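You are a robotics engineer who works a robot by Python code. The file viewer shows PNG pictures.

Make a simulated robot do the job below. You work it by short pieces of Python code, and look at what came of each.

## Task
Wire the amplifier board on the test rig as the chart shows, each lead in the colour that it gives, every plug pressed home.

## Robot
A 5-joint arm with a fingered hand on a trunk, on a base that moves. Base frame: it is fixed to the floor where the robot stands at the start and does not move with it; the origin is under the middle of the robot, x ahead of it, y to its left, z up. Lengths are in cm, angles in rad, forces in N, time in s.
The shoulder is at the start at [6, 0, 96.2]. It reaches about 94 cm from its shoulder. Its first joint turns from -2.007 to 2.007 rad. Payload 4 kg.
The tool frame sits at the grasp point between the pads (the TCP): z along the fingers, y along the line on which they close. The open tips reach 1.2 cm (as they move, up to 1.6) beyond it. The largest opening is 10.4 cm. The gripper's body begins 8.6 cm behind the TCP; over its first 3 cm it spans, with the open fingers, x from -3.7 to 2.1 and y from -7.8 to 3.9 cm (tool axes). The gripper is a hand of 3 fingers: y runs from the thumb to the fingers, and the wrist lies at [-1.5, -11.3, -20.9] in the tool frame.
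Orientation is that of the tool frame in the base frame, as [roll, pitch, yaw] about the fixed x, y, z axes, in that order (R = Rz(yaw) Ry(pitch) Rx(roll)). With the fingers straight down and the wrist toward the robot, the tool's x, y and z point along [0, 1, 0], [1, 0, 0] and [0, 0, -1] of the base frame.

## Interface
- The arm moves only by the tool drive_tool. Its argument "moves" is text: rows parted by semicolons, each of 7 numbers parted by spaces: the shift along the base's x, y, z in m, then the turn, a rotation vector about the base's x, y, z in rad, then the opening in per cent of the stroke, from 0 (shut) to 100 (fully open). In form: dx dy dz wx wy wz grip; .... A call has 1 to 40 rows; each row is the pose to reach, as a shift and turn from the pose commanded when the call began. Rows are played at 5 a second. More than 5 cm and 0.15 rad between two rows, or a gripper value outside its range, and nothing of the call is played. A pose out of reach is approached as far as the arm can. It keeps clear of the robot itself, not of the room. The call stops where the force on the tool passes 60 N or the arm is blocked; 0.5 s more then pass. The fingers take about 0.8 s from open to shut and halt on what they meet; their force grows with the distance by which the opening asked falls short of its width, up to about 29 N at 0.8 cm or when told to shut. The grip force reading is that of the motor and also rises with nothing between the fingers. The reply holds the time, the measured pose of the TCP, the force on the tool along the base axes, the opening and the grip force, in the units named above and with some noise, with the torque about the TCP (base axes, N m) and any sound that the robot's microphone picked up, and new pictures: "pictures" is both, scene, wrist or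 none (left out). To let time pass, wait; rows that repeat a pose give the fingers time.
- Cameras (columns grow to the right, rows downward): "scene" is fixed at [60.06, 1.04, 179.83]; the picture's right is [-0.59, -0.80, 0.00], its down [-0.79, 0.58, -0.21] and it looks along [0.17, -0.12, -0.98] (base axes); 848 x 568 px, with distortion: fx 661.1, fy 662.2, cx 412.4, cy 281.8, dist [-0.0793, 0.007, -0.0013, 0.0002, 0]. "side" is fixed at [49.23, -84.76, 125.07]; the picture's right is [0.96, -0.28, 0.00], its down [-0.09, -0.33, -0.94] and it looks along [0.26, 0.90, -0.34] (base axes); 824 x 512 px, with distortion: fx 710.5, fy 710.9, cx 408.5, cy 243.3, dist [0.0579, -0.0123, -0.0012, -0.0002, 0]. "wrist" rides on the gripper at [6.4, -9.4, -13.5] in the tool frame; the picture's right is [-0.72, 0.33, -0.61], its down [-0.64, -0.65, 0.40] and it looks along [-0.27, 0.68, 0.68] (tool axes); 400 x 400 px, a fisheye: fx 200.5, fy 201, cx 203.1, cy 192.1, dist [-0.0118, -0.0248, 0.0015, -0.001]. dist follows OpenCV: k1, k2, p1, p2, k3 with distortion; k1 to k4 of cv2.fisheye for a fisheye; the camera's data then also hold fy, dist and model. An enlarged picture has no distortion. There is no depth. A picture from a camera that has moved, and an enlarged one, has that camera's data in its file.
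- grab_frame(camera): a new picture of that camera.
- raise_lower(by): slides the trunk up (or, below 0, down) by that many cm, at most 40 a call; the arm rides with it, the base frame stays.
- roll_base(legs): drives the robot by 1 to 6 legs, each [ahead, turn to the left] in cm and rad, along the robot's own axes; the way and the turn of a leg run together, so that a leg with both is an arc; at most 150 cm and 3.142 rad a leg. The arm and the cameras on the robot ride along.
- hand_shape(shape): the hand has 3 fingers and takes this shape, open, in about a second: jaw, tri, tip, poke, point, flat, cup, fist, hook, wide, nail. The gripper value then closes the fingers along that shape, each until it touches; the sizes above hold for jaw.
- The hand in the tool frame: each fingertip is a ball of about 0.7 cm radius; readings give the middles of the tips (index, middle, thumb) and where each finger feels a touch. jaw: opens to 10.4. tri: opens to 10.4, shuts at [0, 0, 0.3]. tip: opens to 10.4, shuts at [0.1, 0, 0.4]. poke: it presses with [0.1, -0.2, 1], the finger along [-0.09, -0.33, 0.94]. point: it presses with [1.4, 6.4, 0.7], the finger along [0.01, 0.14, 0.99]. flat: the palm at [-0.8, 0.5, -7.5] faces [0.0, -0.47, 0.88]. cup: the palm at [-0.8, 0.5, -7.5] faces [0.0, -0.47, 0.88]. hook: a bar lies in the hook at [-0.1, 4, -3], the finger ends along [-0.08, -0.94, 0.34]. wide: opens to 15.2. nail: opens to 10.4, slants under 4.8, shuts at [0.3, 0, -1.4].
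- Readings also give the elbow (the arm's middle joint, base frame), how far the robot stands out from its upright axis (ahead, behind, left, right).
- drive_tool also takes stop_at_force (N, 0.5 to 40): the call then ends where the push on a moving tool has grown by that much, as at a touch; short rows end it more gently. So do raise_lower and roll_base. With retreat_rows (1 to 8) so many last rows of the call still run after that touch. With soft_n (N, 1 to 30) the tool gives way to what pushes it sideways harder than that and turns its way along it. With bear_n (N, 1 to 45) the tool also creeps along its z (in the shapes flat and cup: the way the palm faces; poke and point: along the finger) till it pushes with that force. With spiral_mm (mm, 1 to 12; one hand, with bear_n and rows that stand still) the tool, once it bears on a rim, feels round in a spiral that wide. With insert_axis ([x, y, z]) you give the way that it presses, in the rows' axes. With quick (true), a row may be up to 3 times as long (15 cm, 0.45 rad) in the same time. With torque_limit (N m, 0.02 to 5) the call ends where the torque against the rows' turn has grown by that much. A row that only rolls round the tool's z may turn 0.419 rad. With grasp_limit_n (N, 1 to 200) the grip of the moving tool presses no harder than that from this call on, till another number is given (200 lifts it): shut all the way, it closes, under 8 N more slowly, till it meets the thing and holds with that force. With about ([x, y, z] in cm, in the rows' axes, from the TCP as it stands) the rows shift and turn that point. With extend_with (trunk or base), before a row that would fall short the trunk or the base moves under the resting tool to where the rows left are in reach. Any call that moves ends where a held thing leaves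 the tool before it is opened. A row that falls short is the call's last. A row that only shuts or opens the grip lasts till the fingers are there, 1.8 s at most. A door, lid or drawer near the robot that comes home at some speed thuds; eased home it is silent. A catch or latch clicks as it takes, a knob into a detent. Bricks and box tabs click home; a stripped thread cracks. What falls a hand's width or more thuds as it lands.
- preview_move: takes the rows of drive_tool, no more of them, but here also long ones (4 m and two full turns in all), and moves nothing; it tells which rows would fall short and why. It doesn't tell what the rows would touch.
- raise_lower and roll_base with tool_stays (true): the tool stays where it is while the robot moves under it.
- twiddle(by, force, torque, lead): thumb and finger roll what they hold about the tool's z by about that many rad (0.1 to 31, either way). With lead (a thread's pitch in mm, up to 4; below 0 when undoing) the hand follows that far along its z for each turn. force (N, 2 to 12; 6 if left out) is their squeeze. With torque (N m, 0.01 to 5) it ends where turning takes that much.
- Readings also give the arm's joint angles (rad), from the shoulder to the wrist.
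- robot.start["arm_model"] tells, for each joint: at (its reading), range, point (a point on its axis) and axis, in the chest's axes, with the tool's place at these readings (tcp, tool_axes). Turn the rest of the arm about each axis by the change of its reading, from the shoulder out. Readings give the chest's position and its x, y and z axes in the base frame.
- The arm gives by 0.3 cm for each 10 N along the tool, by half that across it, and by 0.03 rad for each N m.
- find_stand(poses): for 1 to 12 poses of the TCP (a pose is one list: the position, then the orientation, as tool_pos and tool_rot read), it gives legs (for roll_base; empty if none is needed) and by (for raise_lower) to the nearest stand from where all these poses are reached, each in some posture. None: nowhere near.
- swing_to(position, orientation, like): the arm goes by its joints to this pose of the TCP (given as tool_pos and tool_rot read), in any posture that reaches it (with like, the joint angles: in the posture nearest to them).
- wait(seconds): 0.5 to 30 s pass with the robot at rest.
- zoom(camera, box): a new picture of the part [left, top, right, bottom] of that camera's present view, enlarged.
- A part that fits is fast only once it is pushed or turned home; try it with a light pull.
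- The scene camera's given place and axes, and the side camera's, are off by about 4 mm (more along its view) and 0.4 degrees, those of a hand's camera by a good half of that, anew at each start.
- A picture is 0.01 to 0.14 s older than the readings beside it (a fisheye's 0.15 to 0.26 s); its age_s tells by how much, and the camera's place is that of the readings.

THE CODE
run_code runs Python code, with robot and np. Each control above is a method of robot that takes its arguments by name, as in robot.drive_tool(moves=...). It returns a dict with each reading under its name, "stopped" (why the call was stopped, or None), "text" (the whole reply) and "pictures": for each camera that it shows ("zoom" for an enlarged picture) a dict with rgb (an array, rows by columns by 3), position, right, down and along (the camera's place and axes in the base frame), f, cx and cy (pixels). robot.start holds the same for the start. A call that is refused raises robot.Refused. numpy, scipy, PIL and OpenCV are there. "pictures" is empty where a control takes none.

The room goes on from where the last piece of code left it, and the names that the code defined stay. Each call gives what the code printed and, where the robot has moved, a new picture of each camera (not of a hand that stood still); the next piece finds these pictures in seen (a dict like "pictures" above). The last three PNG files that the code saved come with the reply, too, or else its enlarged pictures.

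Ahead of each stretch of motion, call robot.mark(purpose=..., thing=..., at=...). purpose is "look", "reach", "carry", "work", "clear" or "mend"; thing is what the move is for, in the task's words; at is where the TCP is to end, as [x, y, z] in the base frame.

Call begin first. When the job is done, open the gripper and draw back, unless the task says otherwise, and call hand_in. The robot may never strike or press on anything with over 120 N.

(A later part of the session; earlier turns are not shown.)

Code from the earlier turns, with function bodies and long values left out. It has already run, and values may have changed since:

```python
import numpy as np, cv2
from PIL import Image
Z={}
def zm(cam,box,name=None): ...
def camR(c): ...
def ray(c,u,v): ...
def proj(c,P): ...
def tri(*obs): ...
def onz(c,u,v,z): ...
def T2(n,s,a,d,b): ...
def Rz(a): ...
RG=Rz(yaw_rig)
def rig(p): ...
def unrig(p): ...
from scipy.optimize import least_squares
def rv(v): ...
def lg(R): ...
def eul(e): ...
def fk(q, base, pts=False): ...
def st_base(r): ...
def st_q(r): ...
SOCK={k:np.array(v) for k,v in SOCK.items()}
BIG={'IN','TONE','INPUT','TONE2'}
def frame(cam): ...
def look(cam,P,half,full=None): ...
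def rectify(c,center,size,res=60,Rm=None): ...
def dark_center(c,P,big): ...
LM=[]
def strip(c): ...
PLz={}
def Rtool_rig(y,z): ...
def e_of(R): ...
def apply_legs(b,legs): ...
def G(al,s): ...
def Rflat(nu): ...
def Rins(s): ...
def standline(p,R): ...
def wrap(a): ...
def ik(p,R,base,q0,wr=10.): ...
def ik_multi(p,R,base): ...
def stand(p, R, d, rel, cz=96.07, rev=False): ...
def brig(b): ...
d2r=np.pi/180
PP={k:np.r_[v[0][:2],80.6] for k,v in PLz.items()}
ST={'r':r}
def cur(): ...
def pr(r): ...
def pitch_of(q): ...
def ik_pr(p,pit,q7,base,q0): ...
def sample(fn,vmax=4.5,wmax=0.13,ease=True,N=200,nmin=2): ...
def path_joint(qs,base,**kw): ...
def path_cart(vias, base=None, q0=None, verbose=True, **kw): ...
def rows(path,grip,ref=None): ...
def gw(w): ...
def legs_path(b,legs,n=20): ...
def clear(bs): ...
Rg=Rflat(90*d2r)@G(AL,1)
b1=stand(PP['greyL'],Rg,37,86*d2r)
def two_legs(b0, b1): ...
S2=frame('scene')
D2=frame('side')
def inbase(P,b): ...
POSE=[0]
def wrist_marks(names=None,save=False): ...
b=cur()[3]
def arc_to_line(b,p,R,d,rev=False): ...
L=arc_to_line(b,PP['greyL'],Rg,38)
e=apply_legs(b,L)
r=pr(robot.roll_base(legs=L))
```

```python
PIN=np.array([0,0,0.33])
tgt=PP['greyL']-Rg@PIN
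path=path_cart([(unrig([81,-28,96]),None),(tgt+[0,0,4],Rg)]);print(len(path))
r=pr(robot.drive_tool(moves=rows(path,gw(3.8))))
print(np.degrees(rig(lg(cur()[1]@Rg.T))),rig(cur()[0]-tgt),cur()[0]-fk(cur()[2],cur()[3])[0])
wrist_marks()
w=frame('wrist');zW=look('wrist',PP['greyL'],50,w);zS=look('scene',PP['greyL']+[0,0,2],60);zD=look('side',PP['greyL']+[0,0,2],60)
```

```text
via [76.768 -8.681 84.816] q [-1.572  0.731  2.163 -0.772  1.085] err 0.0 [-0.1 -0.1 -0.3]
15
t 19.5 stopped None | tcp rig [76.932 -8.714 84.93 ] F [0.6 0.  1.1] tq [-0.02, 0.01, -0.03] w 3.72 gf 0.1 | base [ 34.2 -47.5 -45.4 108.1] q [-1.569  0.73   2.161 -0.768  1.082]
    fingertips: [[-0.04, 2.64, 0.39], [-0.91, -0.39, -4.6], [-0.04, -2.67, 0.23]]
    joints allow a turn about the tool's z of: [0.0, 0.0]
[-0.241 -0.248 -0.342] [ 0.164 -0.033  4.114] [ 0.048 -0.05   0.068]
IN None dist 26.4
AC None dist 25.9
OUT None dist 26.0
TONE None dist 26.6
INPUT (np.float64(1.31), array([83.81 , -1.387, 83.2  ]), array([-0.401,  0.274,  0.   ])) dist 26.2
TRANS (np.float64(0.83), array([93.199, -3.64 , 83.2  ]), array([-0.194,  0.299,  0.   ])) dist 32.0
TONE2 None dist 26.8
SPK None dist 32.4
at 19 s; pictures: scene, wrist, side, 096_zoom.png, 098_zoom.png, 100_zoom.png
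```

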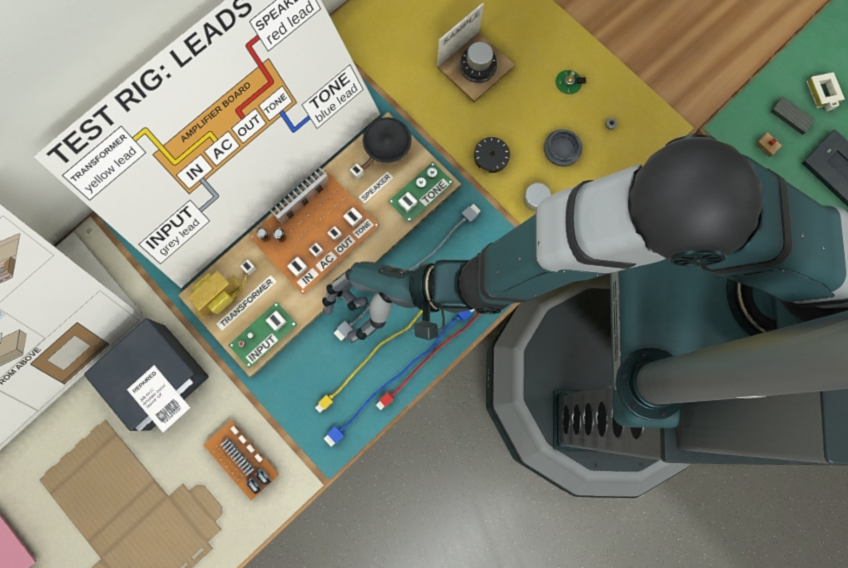

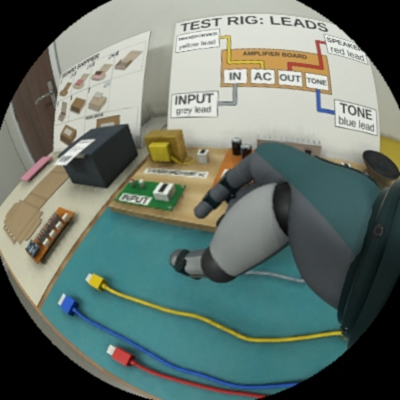

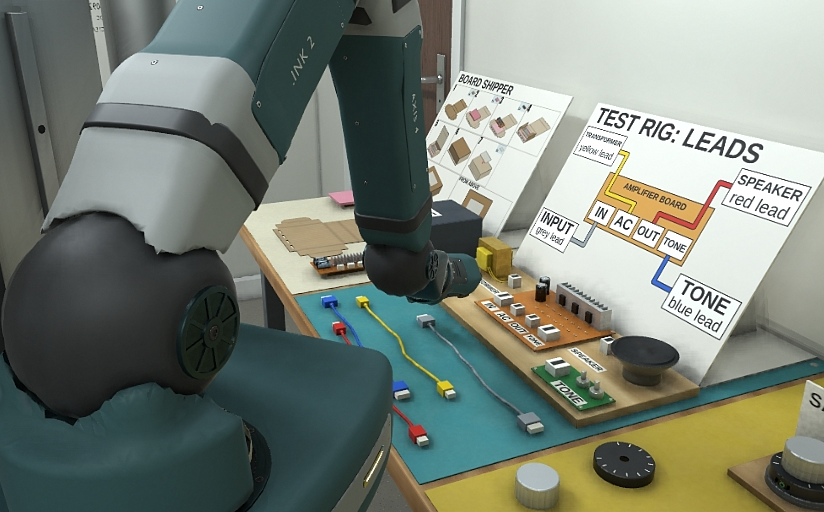

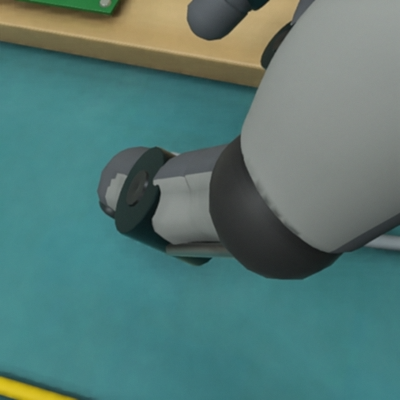

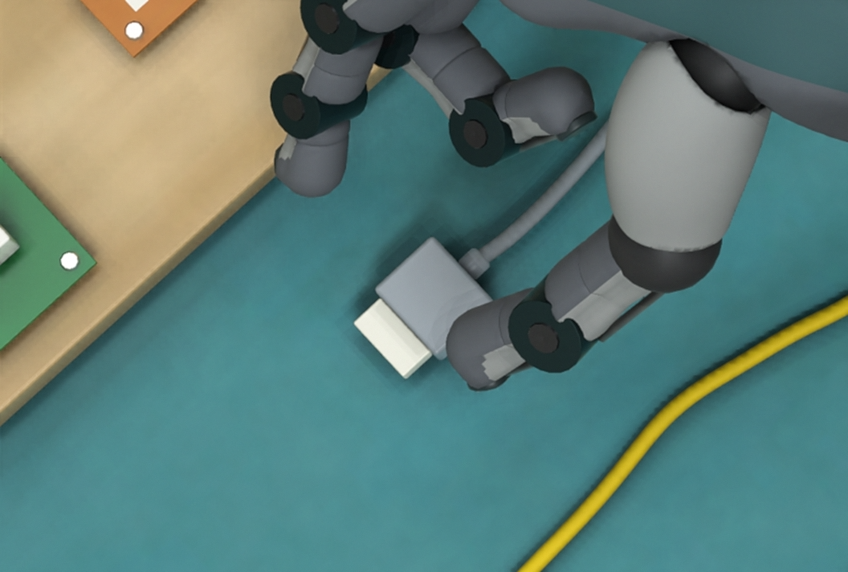

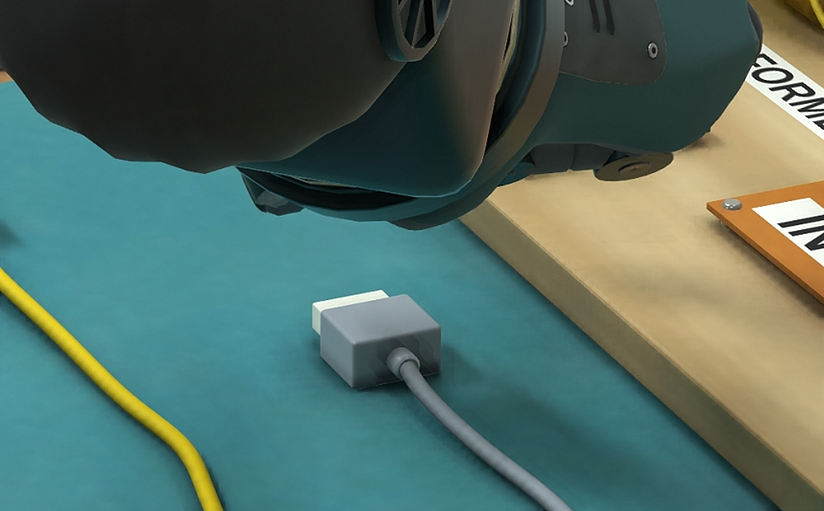

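```python
def tips():
    p,R,_,_=cur();return p+np.array(ST['r']['fingertips'])@R.T
def show(c,polys=(),pts=(),circ=(),name='ov.png',scale=1):
    im=np.ascontiguousarray(c['rgb'].copy())
    if scale!=1: im=cv2.resize(im,None,fx=scale,fy=scale,interpolation=cv2.INTER_CUBIC)
    f=lambda uv:tuple(int(round(((v+0.5)*scale-0.5)*16)) for v in uv)
    for a,b in polys:
        u=proj(c,[a,b]);cv2.line(im,f(u[0]),f(u[1]),(255,0,255),1,cv2.LINE_AA,4)
    for p in pts: cv2.circle(im,f(proj(c,p)[0]),32,(255,0,0),-1,cv2.LINE_AA,4)
    for p,rad in circ:
        X=camR(c)@(p-c['position']);cv2.circle(im,f(proj(c,p)[0]),int(16*scale*rad*c['f']/X[2]),(0,255,0),1,cv2.LINE_AA,4)
    if name: Image.fromarray(im).save(name)
    return im
CAL={'scene':np.zeros(6),'side':np.zeros(6),'wrist':np.zeros(6)}
def cal(c,ct=None,x=None):
    ct=ct or c['cam'];x=CAL[ct] if x is None else x
    R=camR(c);R2=rv(x[3:])@R;o=dict(c);o['position']=np.array(c['position'])+R.T@x[:3]
    o['right'],o['down'],o['along']=R2;return o
CP=[]  # control points: (camtype, cam, u, v, P, sigma cm)
def BA(verbose=True):
    names=sorted({l[0] for l in LM});names=[n for n in names if sum(l[0]==n for l in LM)>=2]
    poses=sorted({l[6] for l in LM if l[6] is not None})
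    ob=[]
    for n,ct,c,u,v,sg,pid in LM:
        if n not in names: continue
        R=camR(c);o,d=ray(c,u,v);ob.append((names.index(n),ct,R,o,R@d,sg,None if pid is None else poses.index(pid)))
    cp=[(ct,camR(c),*[(o,camR(c)@d) for o,d in [ray(c,u,v)]][0],P,sg) for ct,c,u,v,P,sg in CP]
    X0=np.array([tri(*[(l[2],l[3],l[4]) for l in LM if l[0]==n])[0] for n in names])
    ci={'scene':0,'side':1,'wrist':2};nP=len(poses)
    def f(x):
        C=x[:18].reshape(3,6);Pz=x[18:18+6*nP].reshape(-1,6);X=x[18+6*nP:].reshape(-1,3);res=[]
        Rc=[rv(c[3:]) for c in C];Rp=[rv(c[3:]) for c in Pz]
        for i,ct,R,o,d,sg,pid in ob:
            k=ci[ct];Y=R@(X[i]-o)-C[k,:3]
            if pid is not None: Y=Rp[pid]@(Y-Pz[pid,:3])
            Y=Rc[k]@Y;res.append((Y/np.linalg.norm(Y)-d)/sg)
        for ct,R,o,d,P,sg in cp:
            k=ci[ct];Y=Rc[k]@(R@(P-o)-C[k,:3]);res.append((Y-d*np.linalg.norm(Y))/sg)
        res+=[C[0]/[.4,.4,.7,.006,.006,.006],C[1]/[.4,.4,.7,.006,.006,.006],C[2]/[.25,.25,.4,.004,.004,.004],(Pz/[.06,.06,.06,.002,.002,.002]).ravel()]
        zs=np.array([X[names.index(k),2] for k in SOCK]);res.append((zs-zs.mean())/0.02)
        return np.concatenate(res)
    x0=np.r_[np.concatenate([CAL[k] for k in ci]),np.zeros(6*nP),X0.ravel()]
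    s=least_squares(f,x0,loss='soft_l1',x_scale='jac',max_nfev=60)
    for k in ci: CAL[k]=s.x[6*ci[k]:6*ci[k]+6]
    X=s.x[18+6*nP:].reshape(-1,3)
    for k in SOCK: SOCK[k]=X[names.index(k)]
    if verbose:
        print('cost',round(s.cost,1),{k:np.r_[v[:3],np.degrees(v[3:])].round(2) for k,v in CAL.items()})
        for k in SOCK: print(k,rig(SOCK[k]),end='; ')
        print();print('pose',s.x[18:18+6*nP].reshape(-1,6)[:,:3].round(2).tolist())
        if cp: print('cp res',np.round(f(s.x)[3*len(ob):3*len(ob)+3*len(cp)].reshape(-1,3)*np.array([c[5] for c in cp])[:,None],2).tolist())
    return s
s=BA()
T=tips();show(cal(zS),circ=[(t,0.7) for t in T],pts=T)
print(proj(cal(zS),T))
```

```text
cost 4.6 {'scene': array([ 0.1 ,  0.19, -0.09,  0.11, -0.09,  0.23]), 'side': array([-0.11, -0.1 ,  0.04,  0.14, -0.11,  0.05]), 'wrist': array([ 0.2 ,  0.  ,  0.43,  0.14, -0.04, -0.07])}
IN [88.026 -9.383 82.978]; AC [ 88.035 -13.178  82.979]; OUT [ 88.05  -16.992  82.978]; TONE [ 88.055 -20.799  82.979]; INPUT [83.996 -1.575 82.977]; TRANS [93.221 -3.851 82.983]; TONE2 [ 84.074 -28.62   82.976]; SPK [ 93.279 -26.288  82.976]; 
pose [[0.01, -0.0, 0.0], [-0.0, 0.0, -0.0], [0.0, 0.0, 0.01]]
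[[312.777 152.241]
 [556.668  95.771]
 [487.365 334.251]]
at 19 s; pictures: ov.png
```

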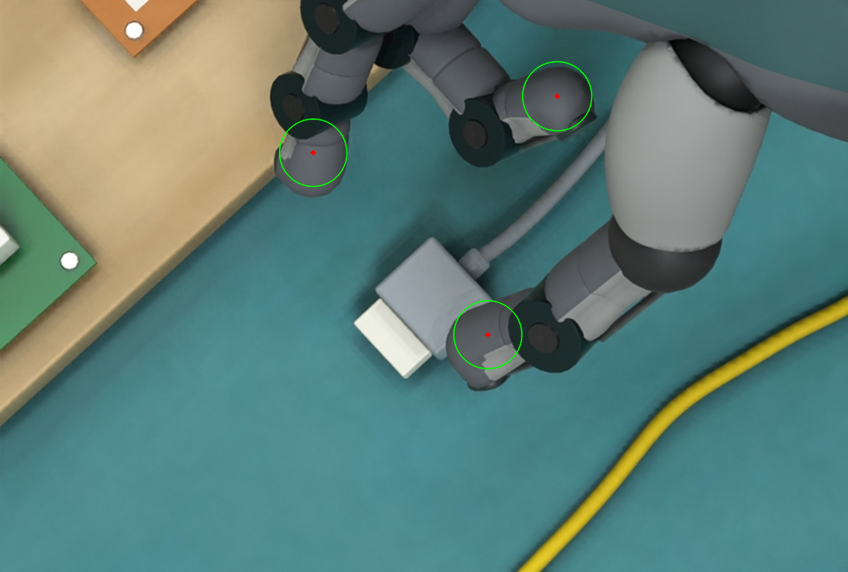

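```python
for t,uv in zip(T,[(311,161),(559,102),(486,345)]): CP.append(('scene',strip(zS),*uv,t,0.1))
s=BA()
from scipy.ndimage import map_coordinates, gaussian_filter
def boxes(big):
    w=1.0 if big else 0.7
    return [(np.array([0,0,0.]),np.array([w,0.8,0.6])),(np.array([0,1.2,0.]),np.array([w-0.2,0.4,0.3]))]
def hit(o,X,c,h):
    d=X-o;inv=1/np.where(abs(d)<1e-9,1e-9,d);t1=(c-h-o)*inv;t2=(c+h-o)*inv
    tn=np.minimum(t1,t2).max(-1);tf=np.maximum(t1,t2).min(-1)
    return (tn<tf)&(tn<1-0.03/np.linalg.norm(d,axis=-1))
def edge_samples(big,p,R,c,step=0.1,bx=None):
    o=R.T@(np.array(c['position'])-p);B=bx or boxes(big);out=[]
    for bi,(cc,h) in enumerate(B):
        for ax in range(3):
            a1,a2=[i for i in range(3) if i!=ax]
            for s1 in (-1,1):
                for s2 in (-1,1):
                    v1=s1*(o[a1]-cc[a1])>h[a1];v2=s2*(o[a2]-cc[a2])>h[a2]
                    if not(v1 or v2): continue
                    sil=v1!=v2
                    if bi==1 and ((a1==1 and s1<0) or (a2==1 and s2<0)): sil=True
                    bev=(0.03 if bi==0 else 0.012) if not (bi==1 and ((a1==1 and s1<0) or (a2==1 and s2<0))) else 0
                    for t in np.arange(-h[ax]+0.12,h[ax]-0.1,step):
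                        X=cc.copy();X[ax]+=t;X[a1]+=s1*(h[a1]-bev);X[a2]+=s2*(h[a2]-bev)
                        e=np.zeros(3);e[ax]=1
                        if any(hit(o,X,c2,h2-0.005) for j,(c2,h2) in enumerate(B) if j!=bi): continue
                        out.append(np.r_[X,e,1.0 if sil else 0.4,bi])
    return np.array(out)
def occl(c,P,occ):
    o=np.array(c['position']);m=np.zeros(len(P),bool)
    for C,rad in occ:
        d=P-o;L=np.linalg.norm(d,axis=1);d=d/L[:,None];t=d@(C-o);m|=(np.linalg.norm((C-o)-d*t[:,None],axis=1)<rad)&(t<L+0.3)
    return m
def fit_plug(big,p,R,cams,flat=False,occ=(),rng=(0.35,0.2,0.1,0.06),sp=0.5,sr=0.3,name='ov.png',zfix=None):
    p0,R0_=np.array(p,float),R.copy();x=np.zeros(6)
    ims=[gaussian_filter(c['rgb'].astype(float),(1,1,0)) for c in cams]
    pose=lambda x:(p0+x[:3],rv(x[3:])@R0_)
    for rg in rng:
        p,R=pose(x);data=[]
        for c,im in zip(cams,ims):
            E=edge_samples(big,p,R,c);P=p+E[:,:3]@R.T;E=E[~occl(c,P,occ)];P=p+E[:,:3]@R.T
            if len(E)==0: continue
            u=proj(c,P);t=proj(c,P+0.05*E[:,3:6]@R.T)-u;t/=np.linalg.norm(t,axis=1)[:,None];nn=np.c_[-t[:,1],t[:,0]]
            ppc=c['f']/(camR(c)@(p-c['position']))[2];K=max(3,int(rg*ppc));ks=np.arange(-K-1,K+2,0.5)
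            S=u[:,None]+nn[:,None]*ks[None,:,None]
            V=np.stack([sum(map_coordinates(im[...,ch],[S[...,1]+o_*t[:,1:2],S[...,0]+o_*t[:,0:1]],order=1,mode='nearest') for o_ in(-2,0,2))/3 for ch in range(3)],-1)
            g=np.linalg.norm(V[:,4:]-V[:,:-4],axis=-1)/2;kk=ks[2:-2]
            gw_=np.sqrt(g)*np.exp(-0.5*(kk/(K*0.9))**2)
            pk=np.zeros_like(g,bool);pk[:,1:-1]=(g[:,1:-1]>=g[:,2:])&(g[:,1:-1]>=g[:,:-2])
            j=(gw_*pk).argmax(1);gm=g[np.arange(len(j)),j]*pk[np.arange(len(j)),j]
            H,W=im.shape[:2];ok=(gm>3)&(u[:,0]>2)&(u[:,0]<W-2)&(u[:,1]>2)&(u[:,1]<H-2)
            data.append((c,E[ok,:3],(u+nn*kk[j][:,None])[ok],nn[ok],(E[:,6]*np.minimum(1,gm/12))[ok],ppc))
        def f(x):
            p,R=pose(x);res=[((proj(c,p+X@R.T)-m)*nn).sum(1)/ppc*np.sqrt(w)/max(0.02,rg/6) for c,X,m,nn,w,ppc in data if len(X)]
            pri=np.r_[x[:3]/sp,x[3:]/sr]
            if flat: pri=np.r_[x[:2]/sp,x[2]/(sp if zfix is None else zfix),x[3:5]/0.0005,x[5]/sr]
            return np.concatenate(res+[pri])
        s=least_squares(f,x,loss='cauchy',x_scale=[1,1,1,.01,.01,1] if flat else 1.);x=s.x
    p,R=pose(x);rr=f(x)[:-6]
    if name:
        out=[]
        for c in cams:
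            E=edge_samples(big,p,R,c,0.15);P=p+E[:,:3]@R.T
            u=proj(c,p)[0];ppc=c['f']/(camR(c)@(p-c['position']))[2];h=2.6*ppc;sc=200/h
            M=np.array([[sc,0,200-sc*u[0]],[0,sc,200-sc*u[1]]]);im=cv2.warpAffine(c['rgb'],M,(400,400),flags=cv2.INTER_CUBIC)
            for q,oc in zip(proj(c,P),occl(c,P,occ)): cv2.circle(im,tuple(int(v*16) for v in M@np.r_[q,1]),20,(255,0,255) if not oc else (0,255,255),-1,cv2.LINE_AA,4)
            out.append(im)
        Image.fromarray(np.hstack(out)).save(name)
    return p,R,dict(n=len(rr),inl=round(float((abs(rr)<1.5).mean()),2))
zs=SOCK['IN'][2]-83.17
p0=onz(cal(zS),435,297,81.1+zs)-[0,0,0.6]
p,R,inf=fit_plug(True,p0,Rflat(90*d2r),[cal(zS),cal(zD)],flat=True,occ=[(T[2],0.9)])
print(rig(p),np.degrees(lg(RG.T@R)),inf)
# where is the middle finger's knuckle?
pT,RT,_,_=cur()
def on_toolx(c,u,v,x0):
    o,d=ray(c,u,v);o=RT.T@(o-pT);d=RT.T@d;return o+d*(x0-o[0])/d[0]
print('middle DIP',on_toolx(cal(zS),477,134,-0.3),'middle PIP',on_toolx(cal(zS),385,40,-0.4),'index DIP',on_toolx(cal(zS),294,106,0.8),'index PIP',on_toolx(cal(zS),327,17,1.0),'thumb IP',on_toolx(cal(zS),543,337,0.8))
```

```text
cost 5.6 {'scene': array([ 0.09,  0.11, -0.06,  0.07, -0.11,  0.17]), 'side': array([-0.07, -0.1 , -0.01,  0.14, -0.16,  0.04]), 'wrist': array([ 0.27, -0.07,  0.48,  0.12, -0.09, -0.12])}
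IN [88.129 -9.503 83.003]; AC [ 88.134 -13.298  83.004]; OUT [ 88.146 -17.111  83.003]; TONE [ 88.147 -20.917  83.004]; INPUT [84.106 -1.693 83.003]; TRANS [93.327 -3.977 83.008]; TONE2 [ 84.159 -28.734  83.   ]; SPK [ 93.367 -26.411  83.003]; 
pose [[0.0, 0.0, 0.0], [-0.02, -0.01, -0.0], [0.03, 0.0, 0.01]]
cp res [[0.03, -0.03, 0.0], [-0.06, 0.02, -0.0], [0.02, -0.07, 0.01]]
[76.357 -8.401 80.553] [ 0.006 -0.004  0.172] {'n': 281, 'inl': 0.86}
middle DIP [-0.3    0.332 -3.048] middle PIP [-0.4    3.1   -2.872] index DIP [ 0.8    3.422 -0.919] index PIP [ 1.     3.965 -3.287] thumb IP [ 0.8   -3.646 -1.63 ]
at 19 s; pictures: ov.png
```

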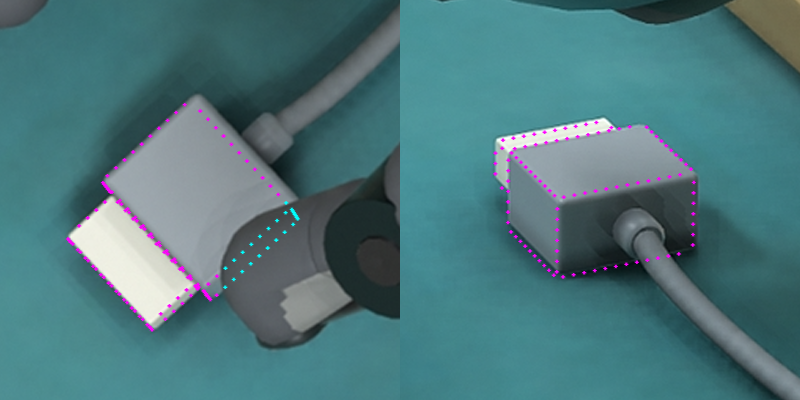

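```python
for k in ('s_plugsR','s_plugsL','s_board','s_left','s_right'): Z[k]=dict(Z[k],cam='scene')
for k in ('d_plugsR','d_plugsL','d_grey','d_board','d_left','d_right'): Z[k]=dict(Z[k],cam='side')
DIM=dict(w=1.0,l=0.85,t=0.6,nw=0.8,nl=0.8,nt=0.3)
def boxes(big):
    D=DIM;dw=0 if big else -0.3
    return [(np.array([0,0,0.]),np.array([D['w']+dw,D['l'],D['t']])),(np.array([0,D['l']+D['nl']/2,0.]),np.array([D['nw']+dw,D['nl']/2,D['nt']]))]
def score(big,p,R,cams):
    tot=0
    for c,gm in cams:
        E=edge_samples(big,p,R,c,0.1);u=proj(c,p+E[:,:3]@R.T);tot+=(np.sqrt(map_coordinates(gm,[u[:,1],u[:,0]],order=1))*E[:,6]).sum()/E[:,6].sum()
    return tot
def gmag(c):
    im=gaussian_filter(c['rgb'].astype(float),(1.2,1.2,0));gy,gx=np.gradient(im,axis=(0,1));return np.sqrt((gx**2+gy**2).sum(-1))
from scipy.optimize import minimize
for k,big,nu,dn in [('greyR',True,-90,'d_grey'),('blueR',True,-90,'d_plugsR'),('redR',False,-90,'d_plugsR'),('yellowR',False,-90,'d_plugsR'),('blueL',True,90,'d_plugsL'),('yellowL',False,90,'d_plugsL')]:
    DIM.update(w=1.0,l=0.85,t=0.6,nw=0.8,nl=0.8,nt=0.3)
    cs=[cal(PLz[k][1]),cal(Z[dn])];uv=proj(PLz[k][1],PLz[k][0])[0]
    p,R,inf=fit_plug(big,onz(cs[0],*uv,81.1+zs)-[0,0,.6],Rflat(nu*d2r),cs,flat=True)
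    cg=[(c,gmag(c)) for c in cs]
    def f(x):
        DIM.update(zip(['w','l','t','nw','nl','nt'],x[3:]));return -score(big,p+x[:3],R,cg)
    x0=np.r_[0,0,0,1,.85,.6,.8,.8,.3]
    s=minimize(f,x0,method='Nelder-Mead',options=dict(initial_simplex=np.vstack([x0,x0+0.03*np.eye(9)]),maxfev=350))
    print(k,rig(p+s.x[:3]),s.x[3:],round(s.fun,2),inf)
```

```text
greyR [ 76.439 -34.811  80.604] [1.003 0.865 0.542 0.81  0.79  0.283] -11.04 {'n': 332, 'inl': 0.95}
blueR [ 65.929 -23.29   80.605] [1.001 0.86  0.551 0.81  0.785 0.287] -11.22 {'n': 341, 'inl': 0.86}
redR [ 64.472 -32.42   80.603] [1.03  0.881 0.489 0.795 0.809 0.287] -8.01 {'n': 184, 'inl': 0.74}
yellowR [ 71.045 -25.347  80.605] [1.008 0.86  0.544 0.805 0.791 0.284] -12.45 {'n': 274, 'inl': 0.89}
blueL [65.793  3.074 80.597] [1.002 0.856 0.545 0.81  0.777 0.311] -10.8 {'n': 303, 'inl': 0.86}
yellowL [70.31   0.998 80.6  ] [1.01  0.851 0.541 0.8   0.785 0.31 ] -12.26 {'n': 260, 'inl': 0.82}
at 19 s; pictures: ov.png
```

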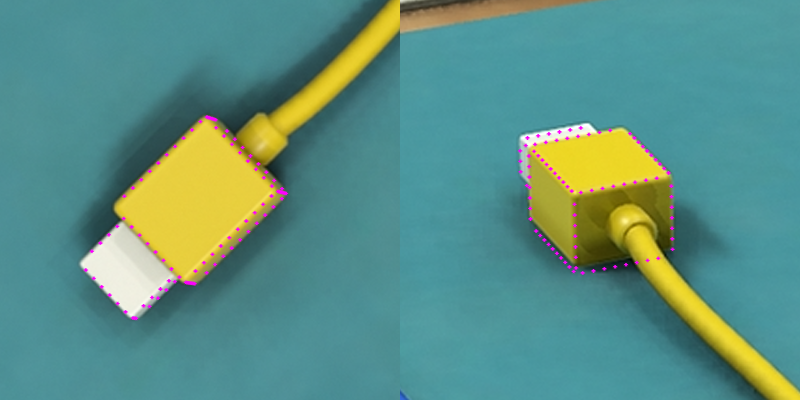

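```python
DIM.update(w=1.003,l=0.857,t=0.547,nw=0.805,nl=0.79,nt=0.293)
p,R,inf=fit_plug(True,p0,Rflat(90*d2r),[cal(zS),cal(zD)],flat=True,occ=[(T[2],0.9)],name=None);print(rig(p),inf)
ZMAT=80.05
PLUG=(p,R)
pin=p-0.1*R[:,1];pin[2]=ZMAT+0.8
pc,Rc,q,b=cur()
qq,e,er=ik(pin-Rg@PIN,Rg,b,q);Rf=fk(qq,b)[1];tg=pin-Rf@PIN
path=[(tg+[0,0,h],Rf) for h in (3.3,2.4,1.6,1.0,0.6,0.4,0.3,0.2,0.1,0.0,-0.1,-0.2,-0.3)]
r=pr(robot.drive_tool(moves=rows(path,gw(3.6)),stop_at_force=2.5))
print(rig(cur()[0]-tg),[rig(t) for t in tips()])
zS=look('scene',pin,60);zW=look('wrist',pin,40)
```

```text
[76.353 -8.458 80.603] {'n': 308, 'inl': 0.94}
t 22.8 stopped stopped in row 12: the force on the tool changed by as much as was asked; the commanded pose now lies on the row's line, as far along as the tool got | tcp rig [76.135 -8.797 81.14 ] F [-0.6  0.5  1.9] tq [0.0, 0.0, 0.0] w 3.63 gf 0.0 | base [ 34.2 -47.6 -45.4 108.1] q [-1.578  0.838  2.135 -0.848  1.089]
    fingertips: [[-0.07, 2.52, 0.4], [-0.91, -0.39, -4.6], [0.1, -2.55, 0.27]]
    touch: [[-0.52, 2.59, 1.15], -, [-0.47, -2.74, 1.07]]
    joints allow a turn about the tool's z of: [0.0, 0.0]
    stopped in row 12: the force on the tool changed by as much as was asked; the commanded pose now lies on the row's line, as far along as the tool got
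[-0.216  0.01   0.073] [array([78.655, -8.55 , 80.819]), array([ 75.737, -12.864,  83.473]), array([73.586, -8.519, 81.044])]
at 23 s; pictures: scene, wrist, side, 104_zoom.png, 106_zoom.png
```

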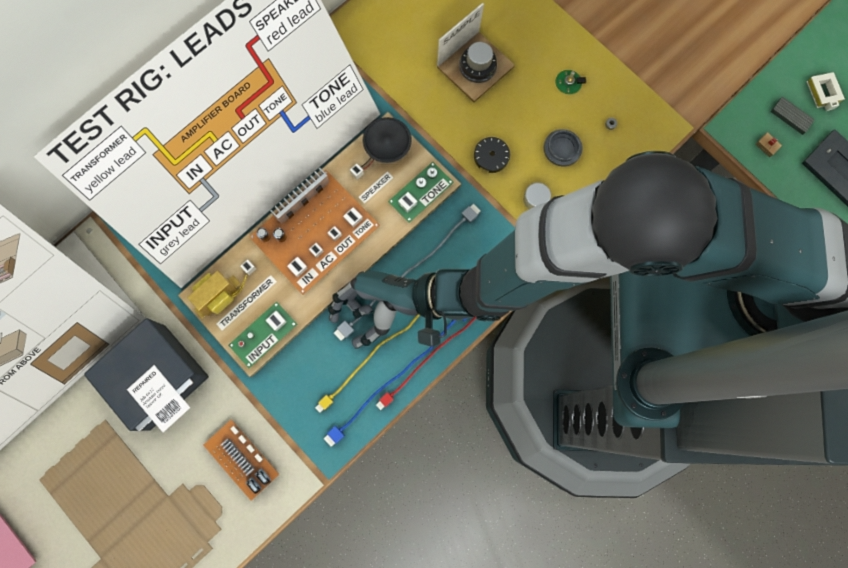

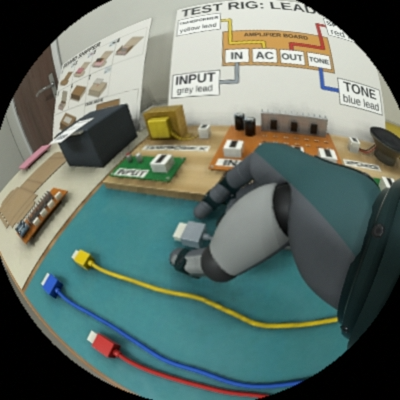

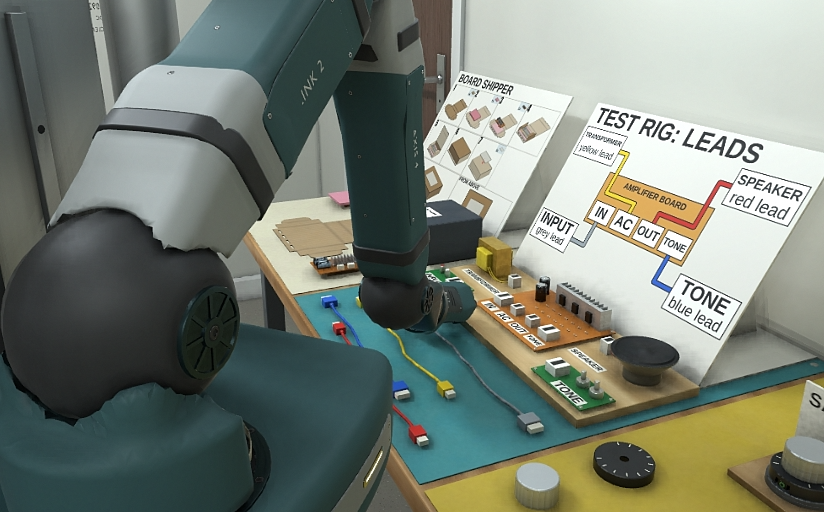

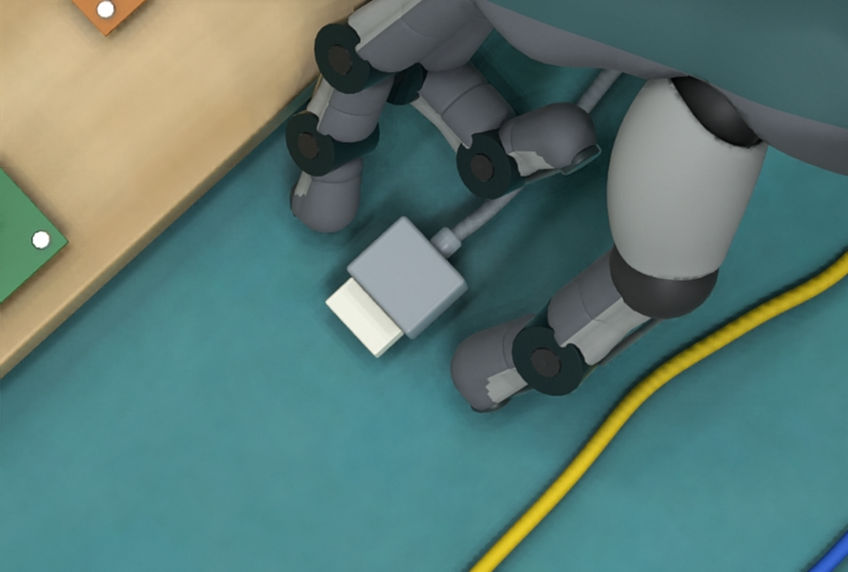

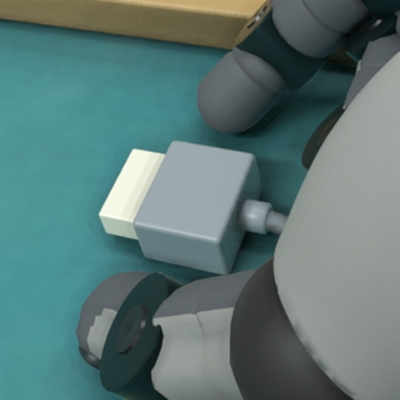

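```python
pw,Rw,inf=fit_plug(True,p,R,[cal(zW)],flat=True,zfix=0.001,name=None);ps,Rs,inf2=fit_plug(True,p,R,[cal(zS)],flat=True,zfix=0.001,name=None);print(rig(pw),rig(ps),inf,inf2)
pc,Rc,q,b=cur()
d=unrig([0.15,0,0.0])
r=pr(robot.drive_tool(moves=rows([(pc+d,Rc)]*4,0),grasp_limit_n=20))
zS=look('scene',pin,60);zW=look('wrist',pin,40)
```

```text
[76.332 -8.789 80.603] [76.344 -8.458 80.603] {'n': 154, 'inl': 0.98} {'n': 198, 'inl': 0.91}
t 24.0 stopped None | tcp rig [76.169 -8.852 81.13 ] F [-0.7  1.   0.8] tq [0.0, 0.05, 0.0] w 1.34 gf 8.7 | base [ 34.2 -47.7 -45.4 108.2] q [-1.576  0.838  2.135 -0.848  1.089]
    mean force: [-0.34, -0.1, 1.99]
    fingertips: [[0.11, 1.31, 0.38], [-0.86, -0.36, -4.86], [0.1, -1.71, 0.31]]
    touch: [[0.07, 0.83, 0.33], -, [0.01, -1.23, 0.35]]
    joints allow a turn about the tool's z of: [0.0, 0.0]
at 24 s; pictures: scene, wrist, side, 110_zoom.png, 112_zoom.png
```

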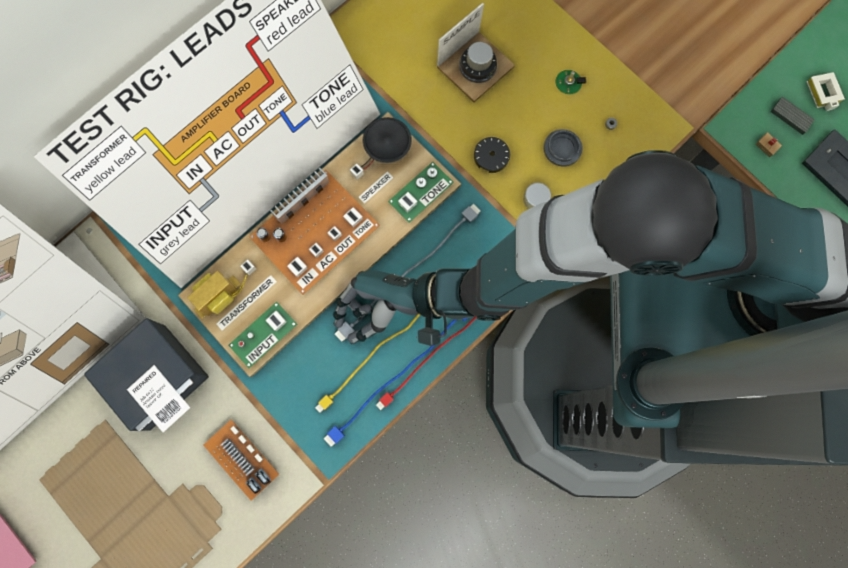

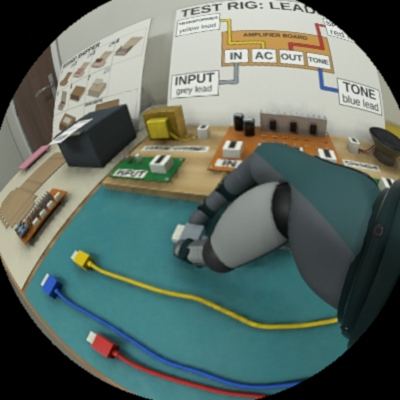

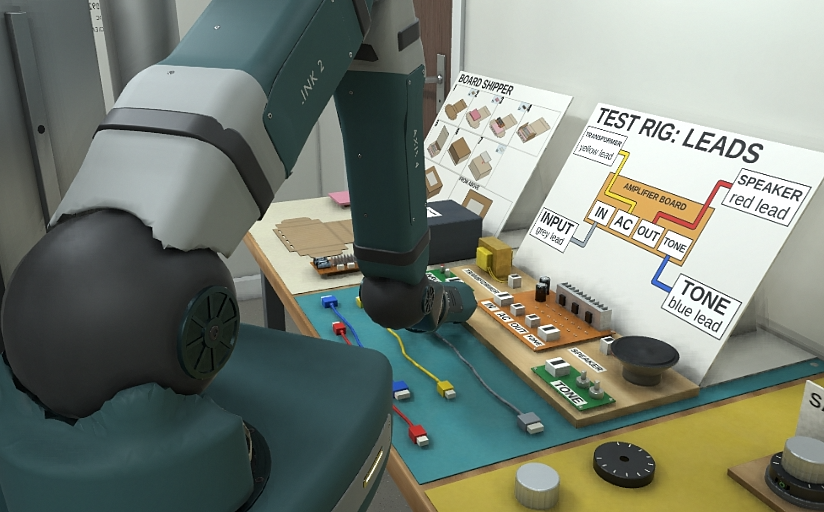

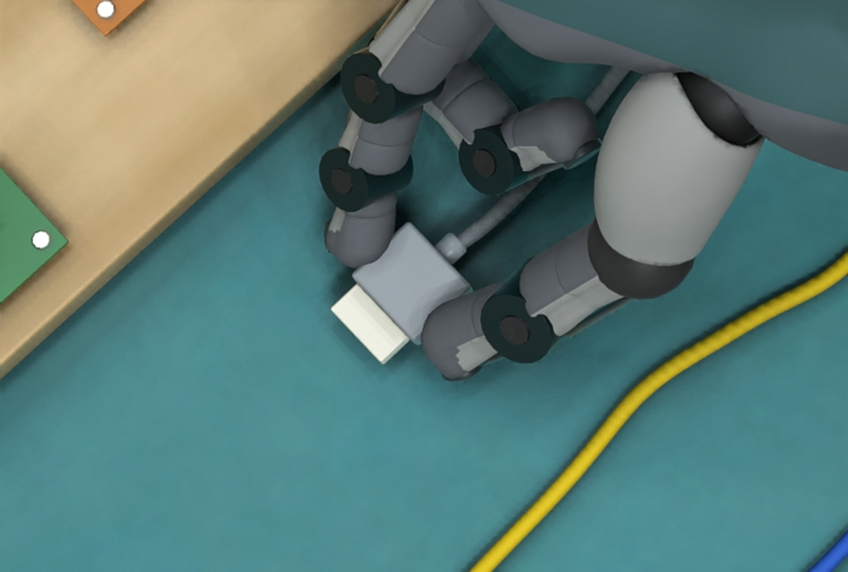

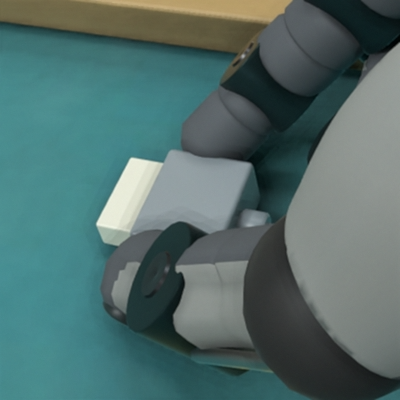

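```python
def addLM(name,pairs):
    POSE[0]+=1
    for c,pp,sg in pairs:
        u=proj(cal(c),pp)[0];LM.append((name,c['cam'],strip(c),u[0],u[1],sg,POSE[0] if c['cam']=='wrist' else None))
def finger_occ():
    p,R,_,_=cur();T=tips();ft=np.array(ST['r']['fingertips']);o=[(T[0],0.85),(T[2],0.95),(T[1],0.85)]
    for f in (0.5,1.0): o.append((p+R@(ft[0]+f*np.array([0,0.85,-1.3])),0.95));o.append((p+R@(ft[2]+f*np.array([0,-1.0,-1.85])),1.1))
    o.append((p+R@(ft[2]+np.array([0,-1.4,-3.2])),1.1));o.append((p+R@(ft[2]+np.array([0,-2.0,-5])),1.4))
    return o
pg,Rgp,inf=fit_plug(True,p-unrig([0.18,0,0]),R,[cal(zS)],flat=True,zfix=0.001,occ=finger_occ(),name=None)
pw2,Rw2,inf2=fit_plug(True,pw-unrig([0.18,0,0]),R,[cal(zW)],flat=True,zfix=0.001,occ=finger_occ(),name=None)
print(rig(pg),np.degrees(lg(RG.T@Rgp)),inf,rig(pw2),np.degrees(lg(RG.T@Rw2)),inf2)
wrist_marks(['INPUT','IN','TRANS','AC','OUT'])
POSE[0]-=1
addLM('gL',[(zS,pg,0.0002),(zW,pw2,0.002)]);u=proj(cal(zD),p-unrig([0.18,0,0]))[0];LM.append(('gL','side',strip(zD),u[0],u[1],0.0006,None))
s=BA()
pg,Rgp,inf=fit_plug(True,pg,R,[cal(zS),cal(zW)],occ=finger_occ())
pc,Rc,q,b=cur();HP,HR=Rc.T@(pg-pc),Rc.T@Rgp;print(rig(pg),np.degrees(lg(RG.T@Rgp)),inf,'in hand',HP)
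def ins_pose(k,s,h=0.):
    # tool pose with the plug's shoulder h over the socket's top
    Rp=Rins(s);Rt=Rp@HR.T;return SOCK[k]+[0,0,DIM['l']+h]-Rt@HP,Rt
def arc_centre(b,L): 
    rr=L[0]/L[1];return rig([b[0]-rr*np.sin(b[2]),b[1]+rr*np.cos(b[2]),0])[:2]
pi_,Ri=ins_pose('IN',1,0)
for d in (60,63,66):
    L=arc_to_line(b,pi_,Ri,d);e=np.r_[apply_legs(b,L),b[3]];print(d,L,brig(e),clear(legs_path(b,L)),arc_centre(b,L[0]),ik_multi(pi_,Ri,e)[:2])
```

```text
[76.166 -8.452 80.603] [ 0.012 -0.003  0.484] {'n': 150, 'inl': 0.91} [76.134 -8.78  80.603] [ 0.013 -0.004  0.187] {'n': 74, 'inl': 0.93}
INPUT (np.float64(1.34), array([84.037, -1.535, 83.003]), array([-0.069,  0.158,  0.   ])) dist 24.6
IN (np.float64(1.31), array([88.26 , -9.551, 83.003]), array([ 0.131, -0.048,  0.   ])) dist 24.9
TRANS (np.float64(0.8), array([93.554, -3.87 , 83.008]), array([0.226, 0.107, 0.   ])) dist 30.9
AC None dist 24.4
OUT None dist 24.4
cost 9.3 {'scene': array([ 0.08,  0.15, -0.02,  0.03, -0.11,  0.24]), 'side': array([ 0.07, -0.05, -0.13,  0.17, -0.1 ,  0.04]), 'wrist': array([ 0.18, -0.  ,  0.67,  0.05, -0.06, -0.11])}
IN [88.178 -9.525 82.884]; AC [ 88.188 -13.318  82.882]; OUT [ 88.205 -17.135  82.882]; TONE [ 88.212 -20.945  82.883]; INPUT [84.138 -1.702 82.881]; TRANS [93.374 -3.984 82.883]; TONE2 [ 84.23  -28.773  82.881]; SPK [ 93.444 -26.441  82.88 ]; 
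pose [[0.01, -0.01, 0.0], [0.0, 0.01, -0.01], [0.08, 0.03, -0.0], [-0.09, -0.03, 0.02]]
cp res [[0.02, -0.0, 0.0], [-0.06, 0.05, -0.01], [0.01, -0.04, 0.0]]
[76.243 -8.488 80.188] [1.914 0.675 0.356] {'n': 186, 'inl': 0.91} in hand [-0.471  0.076  0.893]
60 [[-106.88806963792406, -1.590098080294492]] [  35.9   48.3 -136.5  108.2] {'main': 26.0, 'right': 23.8, 'legR': 37.4, 'legL': 32.5} [82.111 -0.497] (array([-1.66 ,  1.057,  1.258, -0.125, -0.992]), np.float64(2.1072287623457e-07))
63 [[-108.5713366437994, -1.5390883104955142]] [  33.4   50.5 -133.6  108.2] {'main': 27.7, 'right': 23.8, 'legR': 37.4, 'legL': 34.7} [84.477  1.835] (array([-1.609,  1.147,  1.071, -0.028, -0.992]), np.float64(1.6799107466752977e-07))
66 [[-110.33006117708535, -1.4903096764768404]] [  30.9   52.7 -130.8  108.2] {'main': 27.7, 'right': 23.8, 'legR': 37.4, 'legL': 37.1} [86.961  4.284] (array([-1.56 ,  1.263,  0.835,  0.093, -0.992]), np.float64(1.3064390846795232e-07))
at 24 s; pictures: ov.png
```

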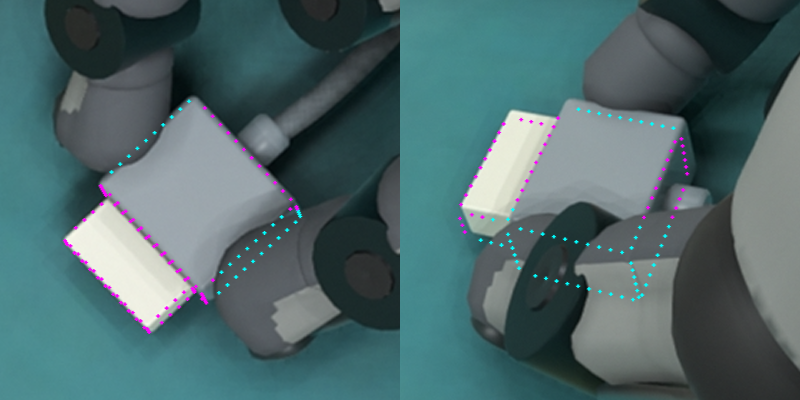

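```python
ZP={'gL':(80.55,0.04)}
import inspect
def BA(verbose=True):
    names=sorted({l[0] for l in LM});names=[n for n in names if sum(l[0]==n for l in LM)>=2]
    poses=sorted({l[6] for l in LM if l[6] is not None})
    ob=[]
    for n,ct,c,u,v,sg,pid in LM:
        if n not in names: continue
        R=camR(c);o,d=ray(c,u,v);ob.append((names.index(n),ct,R,o,R@d,sg,None if pid is None else poses.index(pid)))
    cp=[(ct,camR(c),*[(o,camR(c)@d) for o,d in [ray(c,u,v)]][0],P,sg) for ct,c,u,v,P,sg in CP]
    X0=np.array([tri(*[(l[2],l[3],l[4]) for l in LM if l[0]==n])[0] for n in names])
    ci={'scene':0,'side':1,'wrist':2};nP=len(poses)
    def f(x):
        C=x[:18].reshape(3,6);Pz=x[18:18+6*nP].reshape(-1,6);X=x[18+6*nP:].reshape(-1,3);res=[]
        Rc=[rv(c[3:]) for c in C];Rp=[rv(c[3:]) for c in Pz]
        for i,ct,R,o,d,sg,pid in ob:
            k=ci[ct];Y=R@(X[i]-o)-C[k,:3]
            if pid is not None: Y=Rp[pid]@(Y-Pz[pid,:3])
            Y=Rc[k]@Y;res.append((Y/np.linalg.norm(Y)-d)/sg)
        for ct,R,o,d,P,sg in cp:
            k=ci[ct];Y=Rc[k]@(R@(P-o)-C[k,:3]);res.append((Y-d*np.linalg.norm(Y))/sg)
        res+=[C[0]/[.4,.4,.7,.006,.006,.006],C[1]/[.4,.4,.7,.006,.006,.006],C[2]/[.25,.25,.4,.004,.004,.004],(Pz/[.1,.1,.1,.003,.003,.003]).ravel()]
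        zs=np.array([X[names.index(k),2] for k in SOCK]);res.append((zs-zs.mean())/0.02)
        res.append([(X[names.index(k),2]-v[0])/v[1] for k,v in ZP.items()])
        return np.concatenate(res)
    x0=np.r_[np.concatenate([CAL[k] for k in ci]),np.zeros(6*nP),X0.ravel()]
    s=least_squares(f,x0,loss='soft_l1',x_scale='jac',max_nfev=60)
    for k in ci: CAL[k]=s.x[6*ci[k]:6*ci[k]+6]
    X=s.x[18+6*nP:].reshape(-1,3)
    for k in SOCK: SOCK[k]=X[names.index(k)]
    if verbose:
        print('cost',round(s.cost,1),{k:np.r_[v[:3],np.degrees(v[3:])].round(2) for k,v in CAL.items()})
        for k in list(SOCK)+list(ZP): print(k,rig(X[names.index(k)]),end='; ')
        print();print('pose',(s.x[18:18+6*nP].reshape(-1,6)*[1,1,1,57.3,57.3,57.3]).round(2).tolist())
        rr=f(s.x)
        print([(names[o[0]],o[6],np.round(rr[3*i:3*i+3]*o[5]*1000,1).tolist()) for i,o in enumerate(ob) if o[1]=='wrist'])
        if cp: print('cp res',np.round(rr[3*len(ob):3*len(ob)+3*len(cp)].reshape(-1,3)*np.array([c[5] for c in cp])[:,None],2).tolist())
    return s
s=BA()
w=frame('wrist');pc,Rc,q,b=cur();print('cam in tool',Rc.T@(w['position']-pc),camR(w)@Rc)
print({k:v for k,v in zW.items() if k!='rgb'})
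show(cal(zW),circ=[(t,0.7) for t in tips()],pts=list(tips())+[pc+Rc@np.array(x) for x in [[0.07,0.83,0.33],[0.01,-1.23,0.35]]],scale=2)
```

```text
cost 7.3 {'scene': array([ 0.08,  0.15,  0.03,  0.03, -0.11,  0.24]), 'side': array([ 0.06, -0.09, -0.04,  0.16, -0.1 ,  0.05]), 'wrist': array([ 0.16, -0.02,  0.63,  0.03, -0.05, -0.11])}
IN [88.154 -9.518 82.943]; AC [ 88.164 -13.308  82.942]; OUT [ 88.181 -17.121  82.941]; TONE [ 88.187 -20.927  82.942]; INPUT [84.118 -1.706 82.94 ]; TRANS [93.345 -3.985 82.943]; TONE2 [ 84.21  -28.747  82.94 ]; SPK [ 93.414 -26.416  82.94 ]; gL [76.194 -8.48  80.55 ]; 
pose [[0.02, -0.01, 0.01, -0.0, -0.05, -0.02], [0.0, 0.02, -0.01, 0.03, 0.05, 0.03], [0.1, 0.03, -0.01, 0.04, -0.17, -0.03], [-0.09, -0.04, 0.04, -0.05, 0.12, -0.03]]
[('TONE2', 1, [0.1, 0.0, 0.1]), ('SPK', 1, [-0.1, 0.0, -0.1]), ('TONE2', 0, [0.8, -1.8, -0.3]), ('SPK', 0, [0.9, 0.7, 1.6]), ('TONE', 0, [-1.2, 0.7, -1.0]), ('INPUT', 2, [-0.1, 0.0, -0.0]), ('TRANS', 2, [0.2, 0.0, 0.0]), ('INPUT', 3, [0.4, -0.3, 0.0]), ('IN', 3, [-0.2, 0.2, 0.1]), ('TRANS', 3, [-0.2, -0.0, -0.0]), ('gL', 3, [-0.4, 0.5, -0.1])]
cp res [[0.02, -0.01, 0.0], [-0.06, 0.04, -0.01], [0.01, -0.04, 0.0]]
cam in tool [  6.369  -9.345 -13.413] [[-0.72   0.323 -0.614]
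 [-0.639 -0.653  0.406]
 [-0.27   0.685  0.677]]
{'position': array([68.15, -6.52, 94.76]), 'right': array([ 0.434, -0.89 , -0.14 ]), 'down': array([-0.636, -0.193, -0.747]), 'along': array([ 0.638,  0.414, -0.65 ]), 'f': 929.7, 'cx': 246.9, 'cy': 4.8, 'age_s': 0.238, 'cam': 'wrist'}
at 24 s; pictures: ov.png
```

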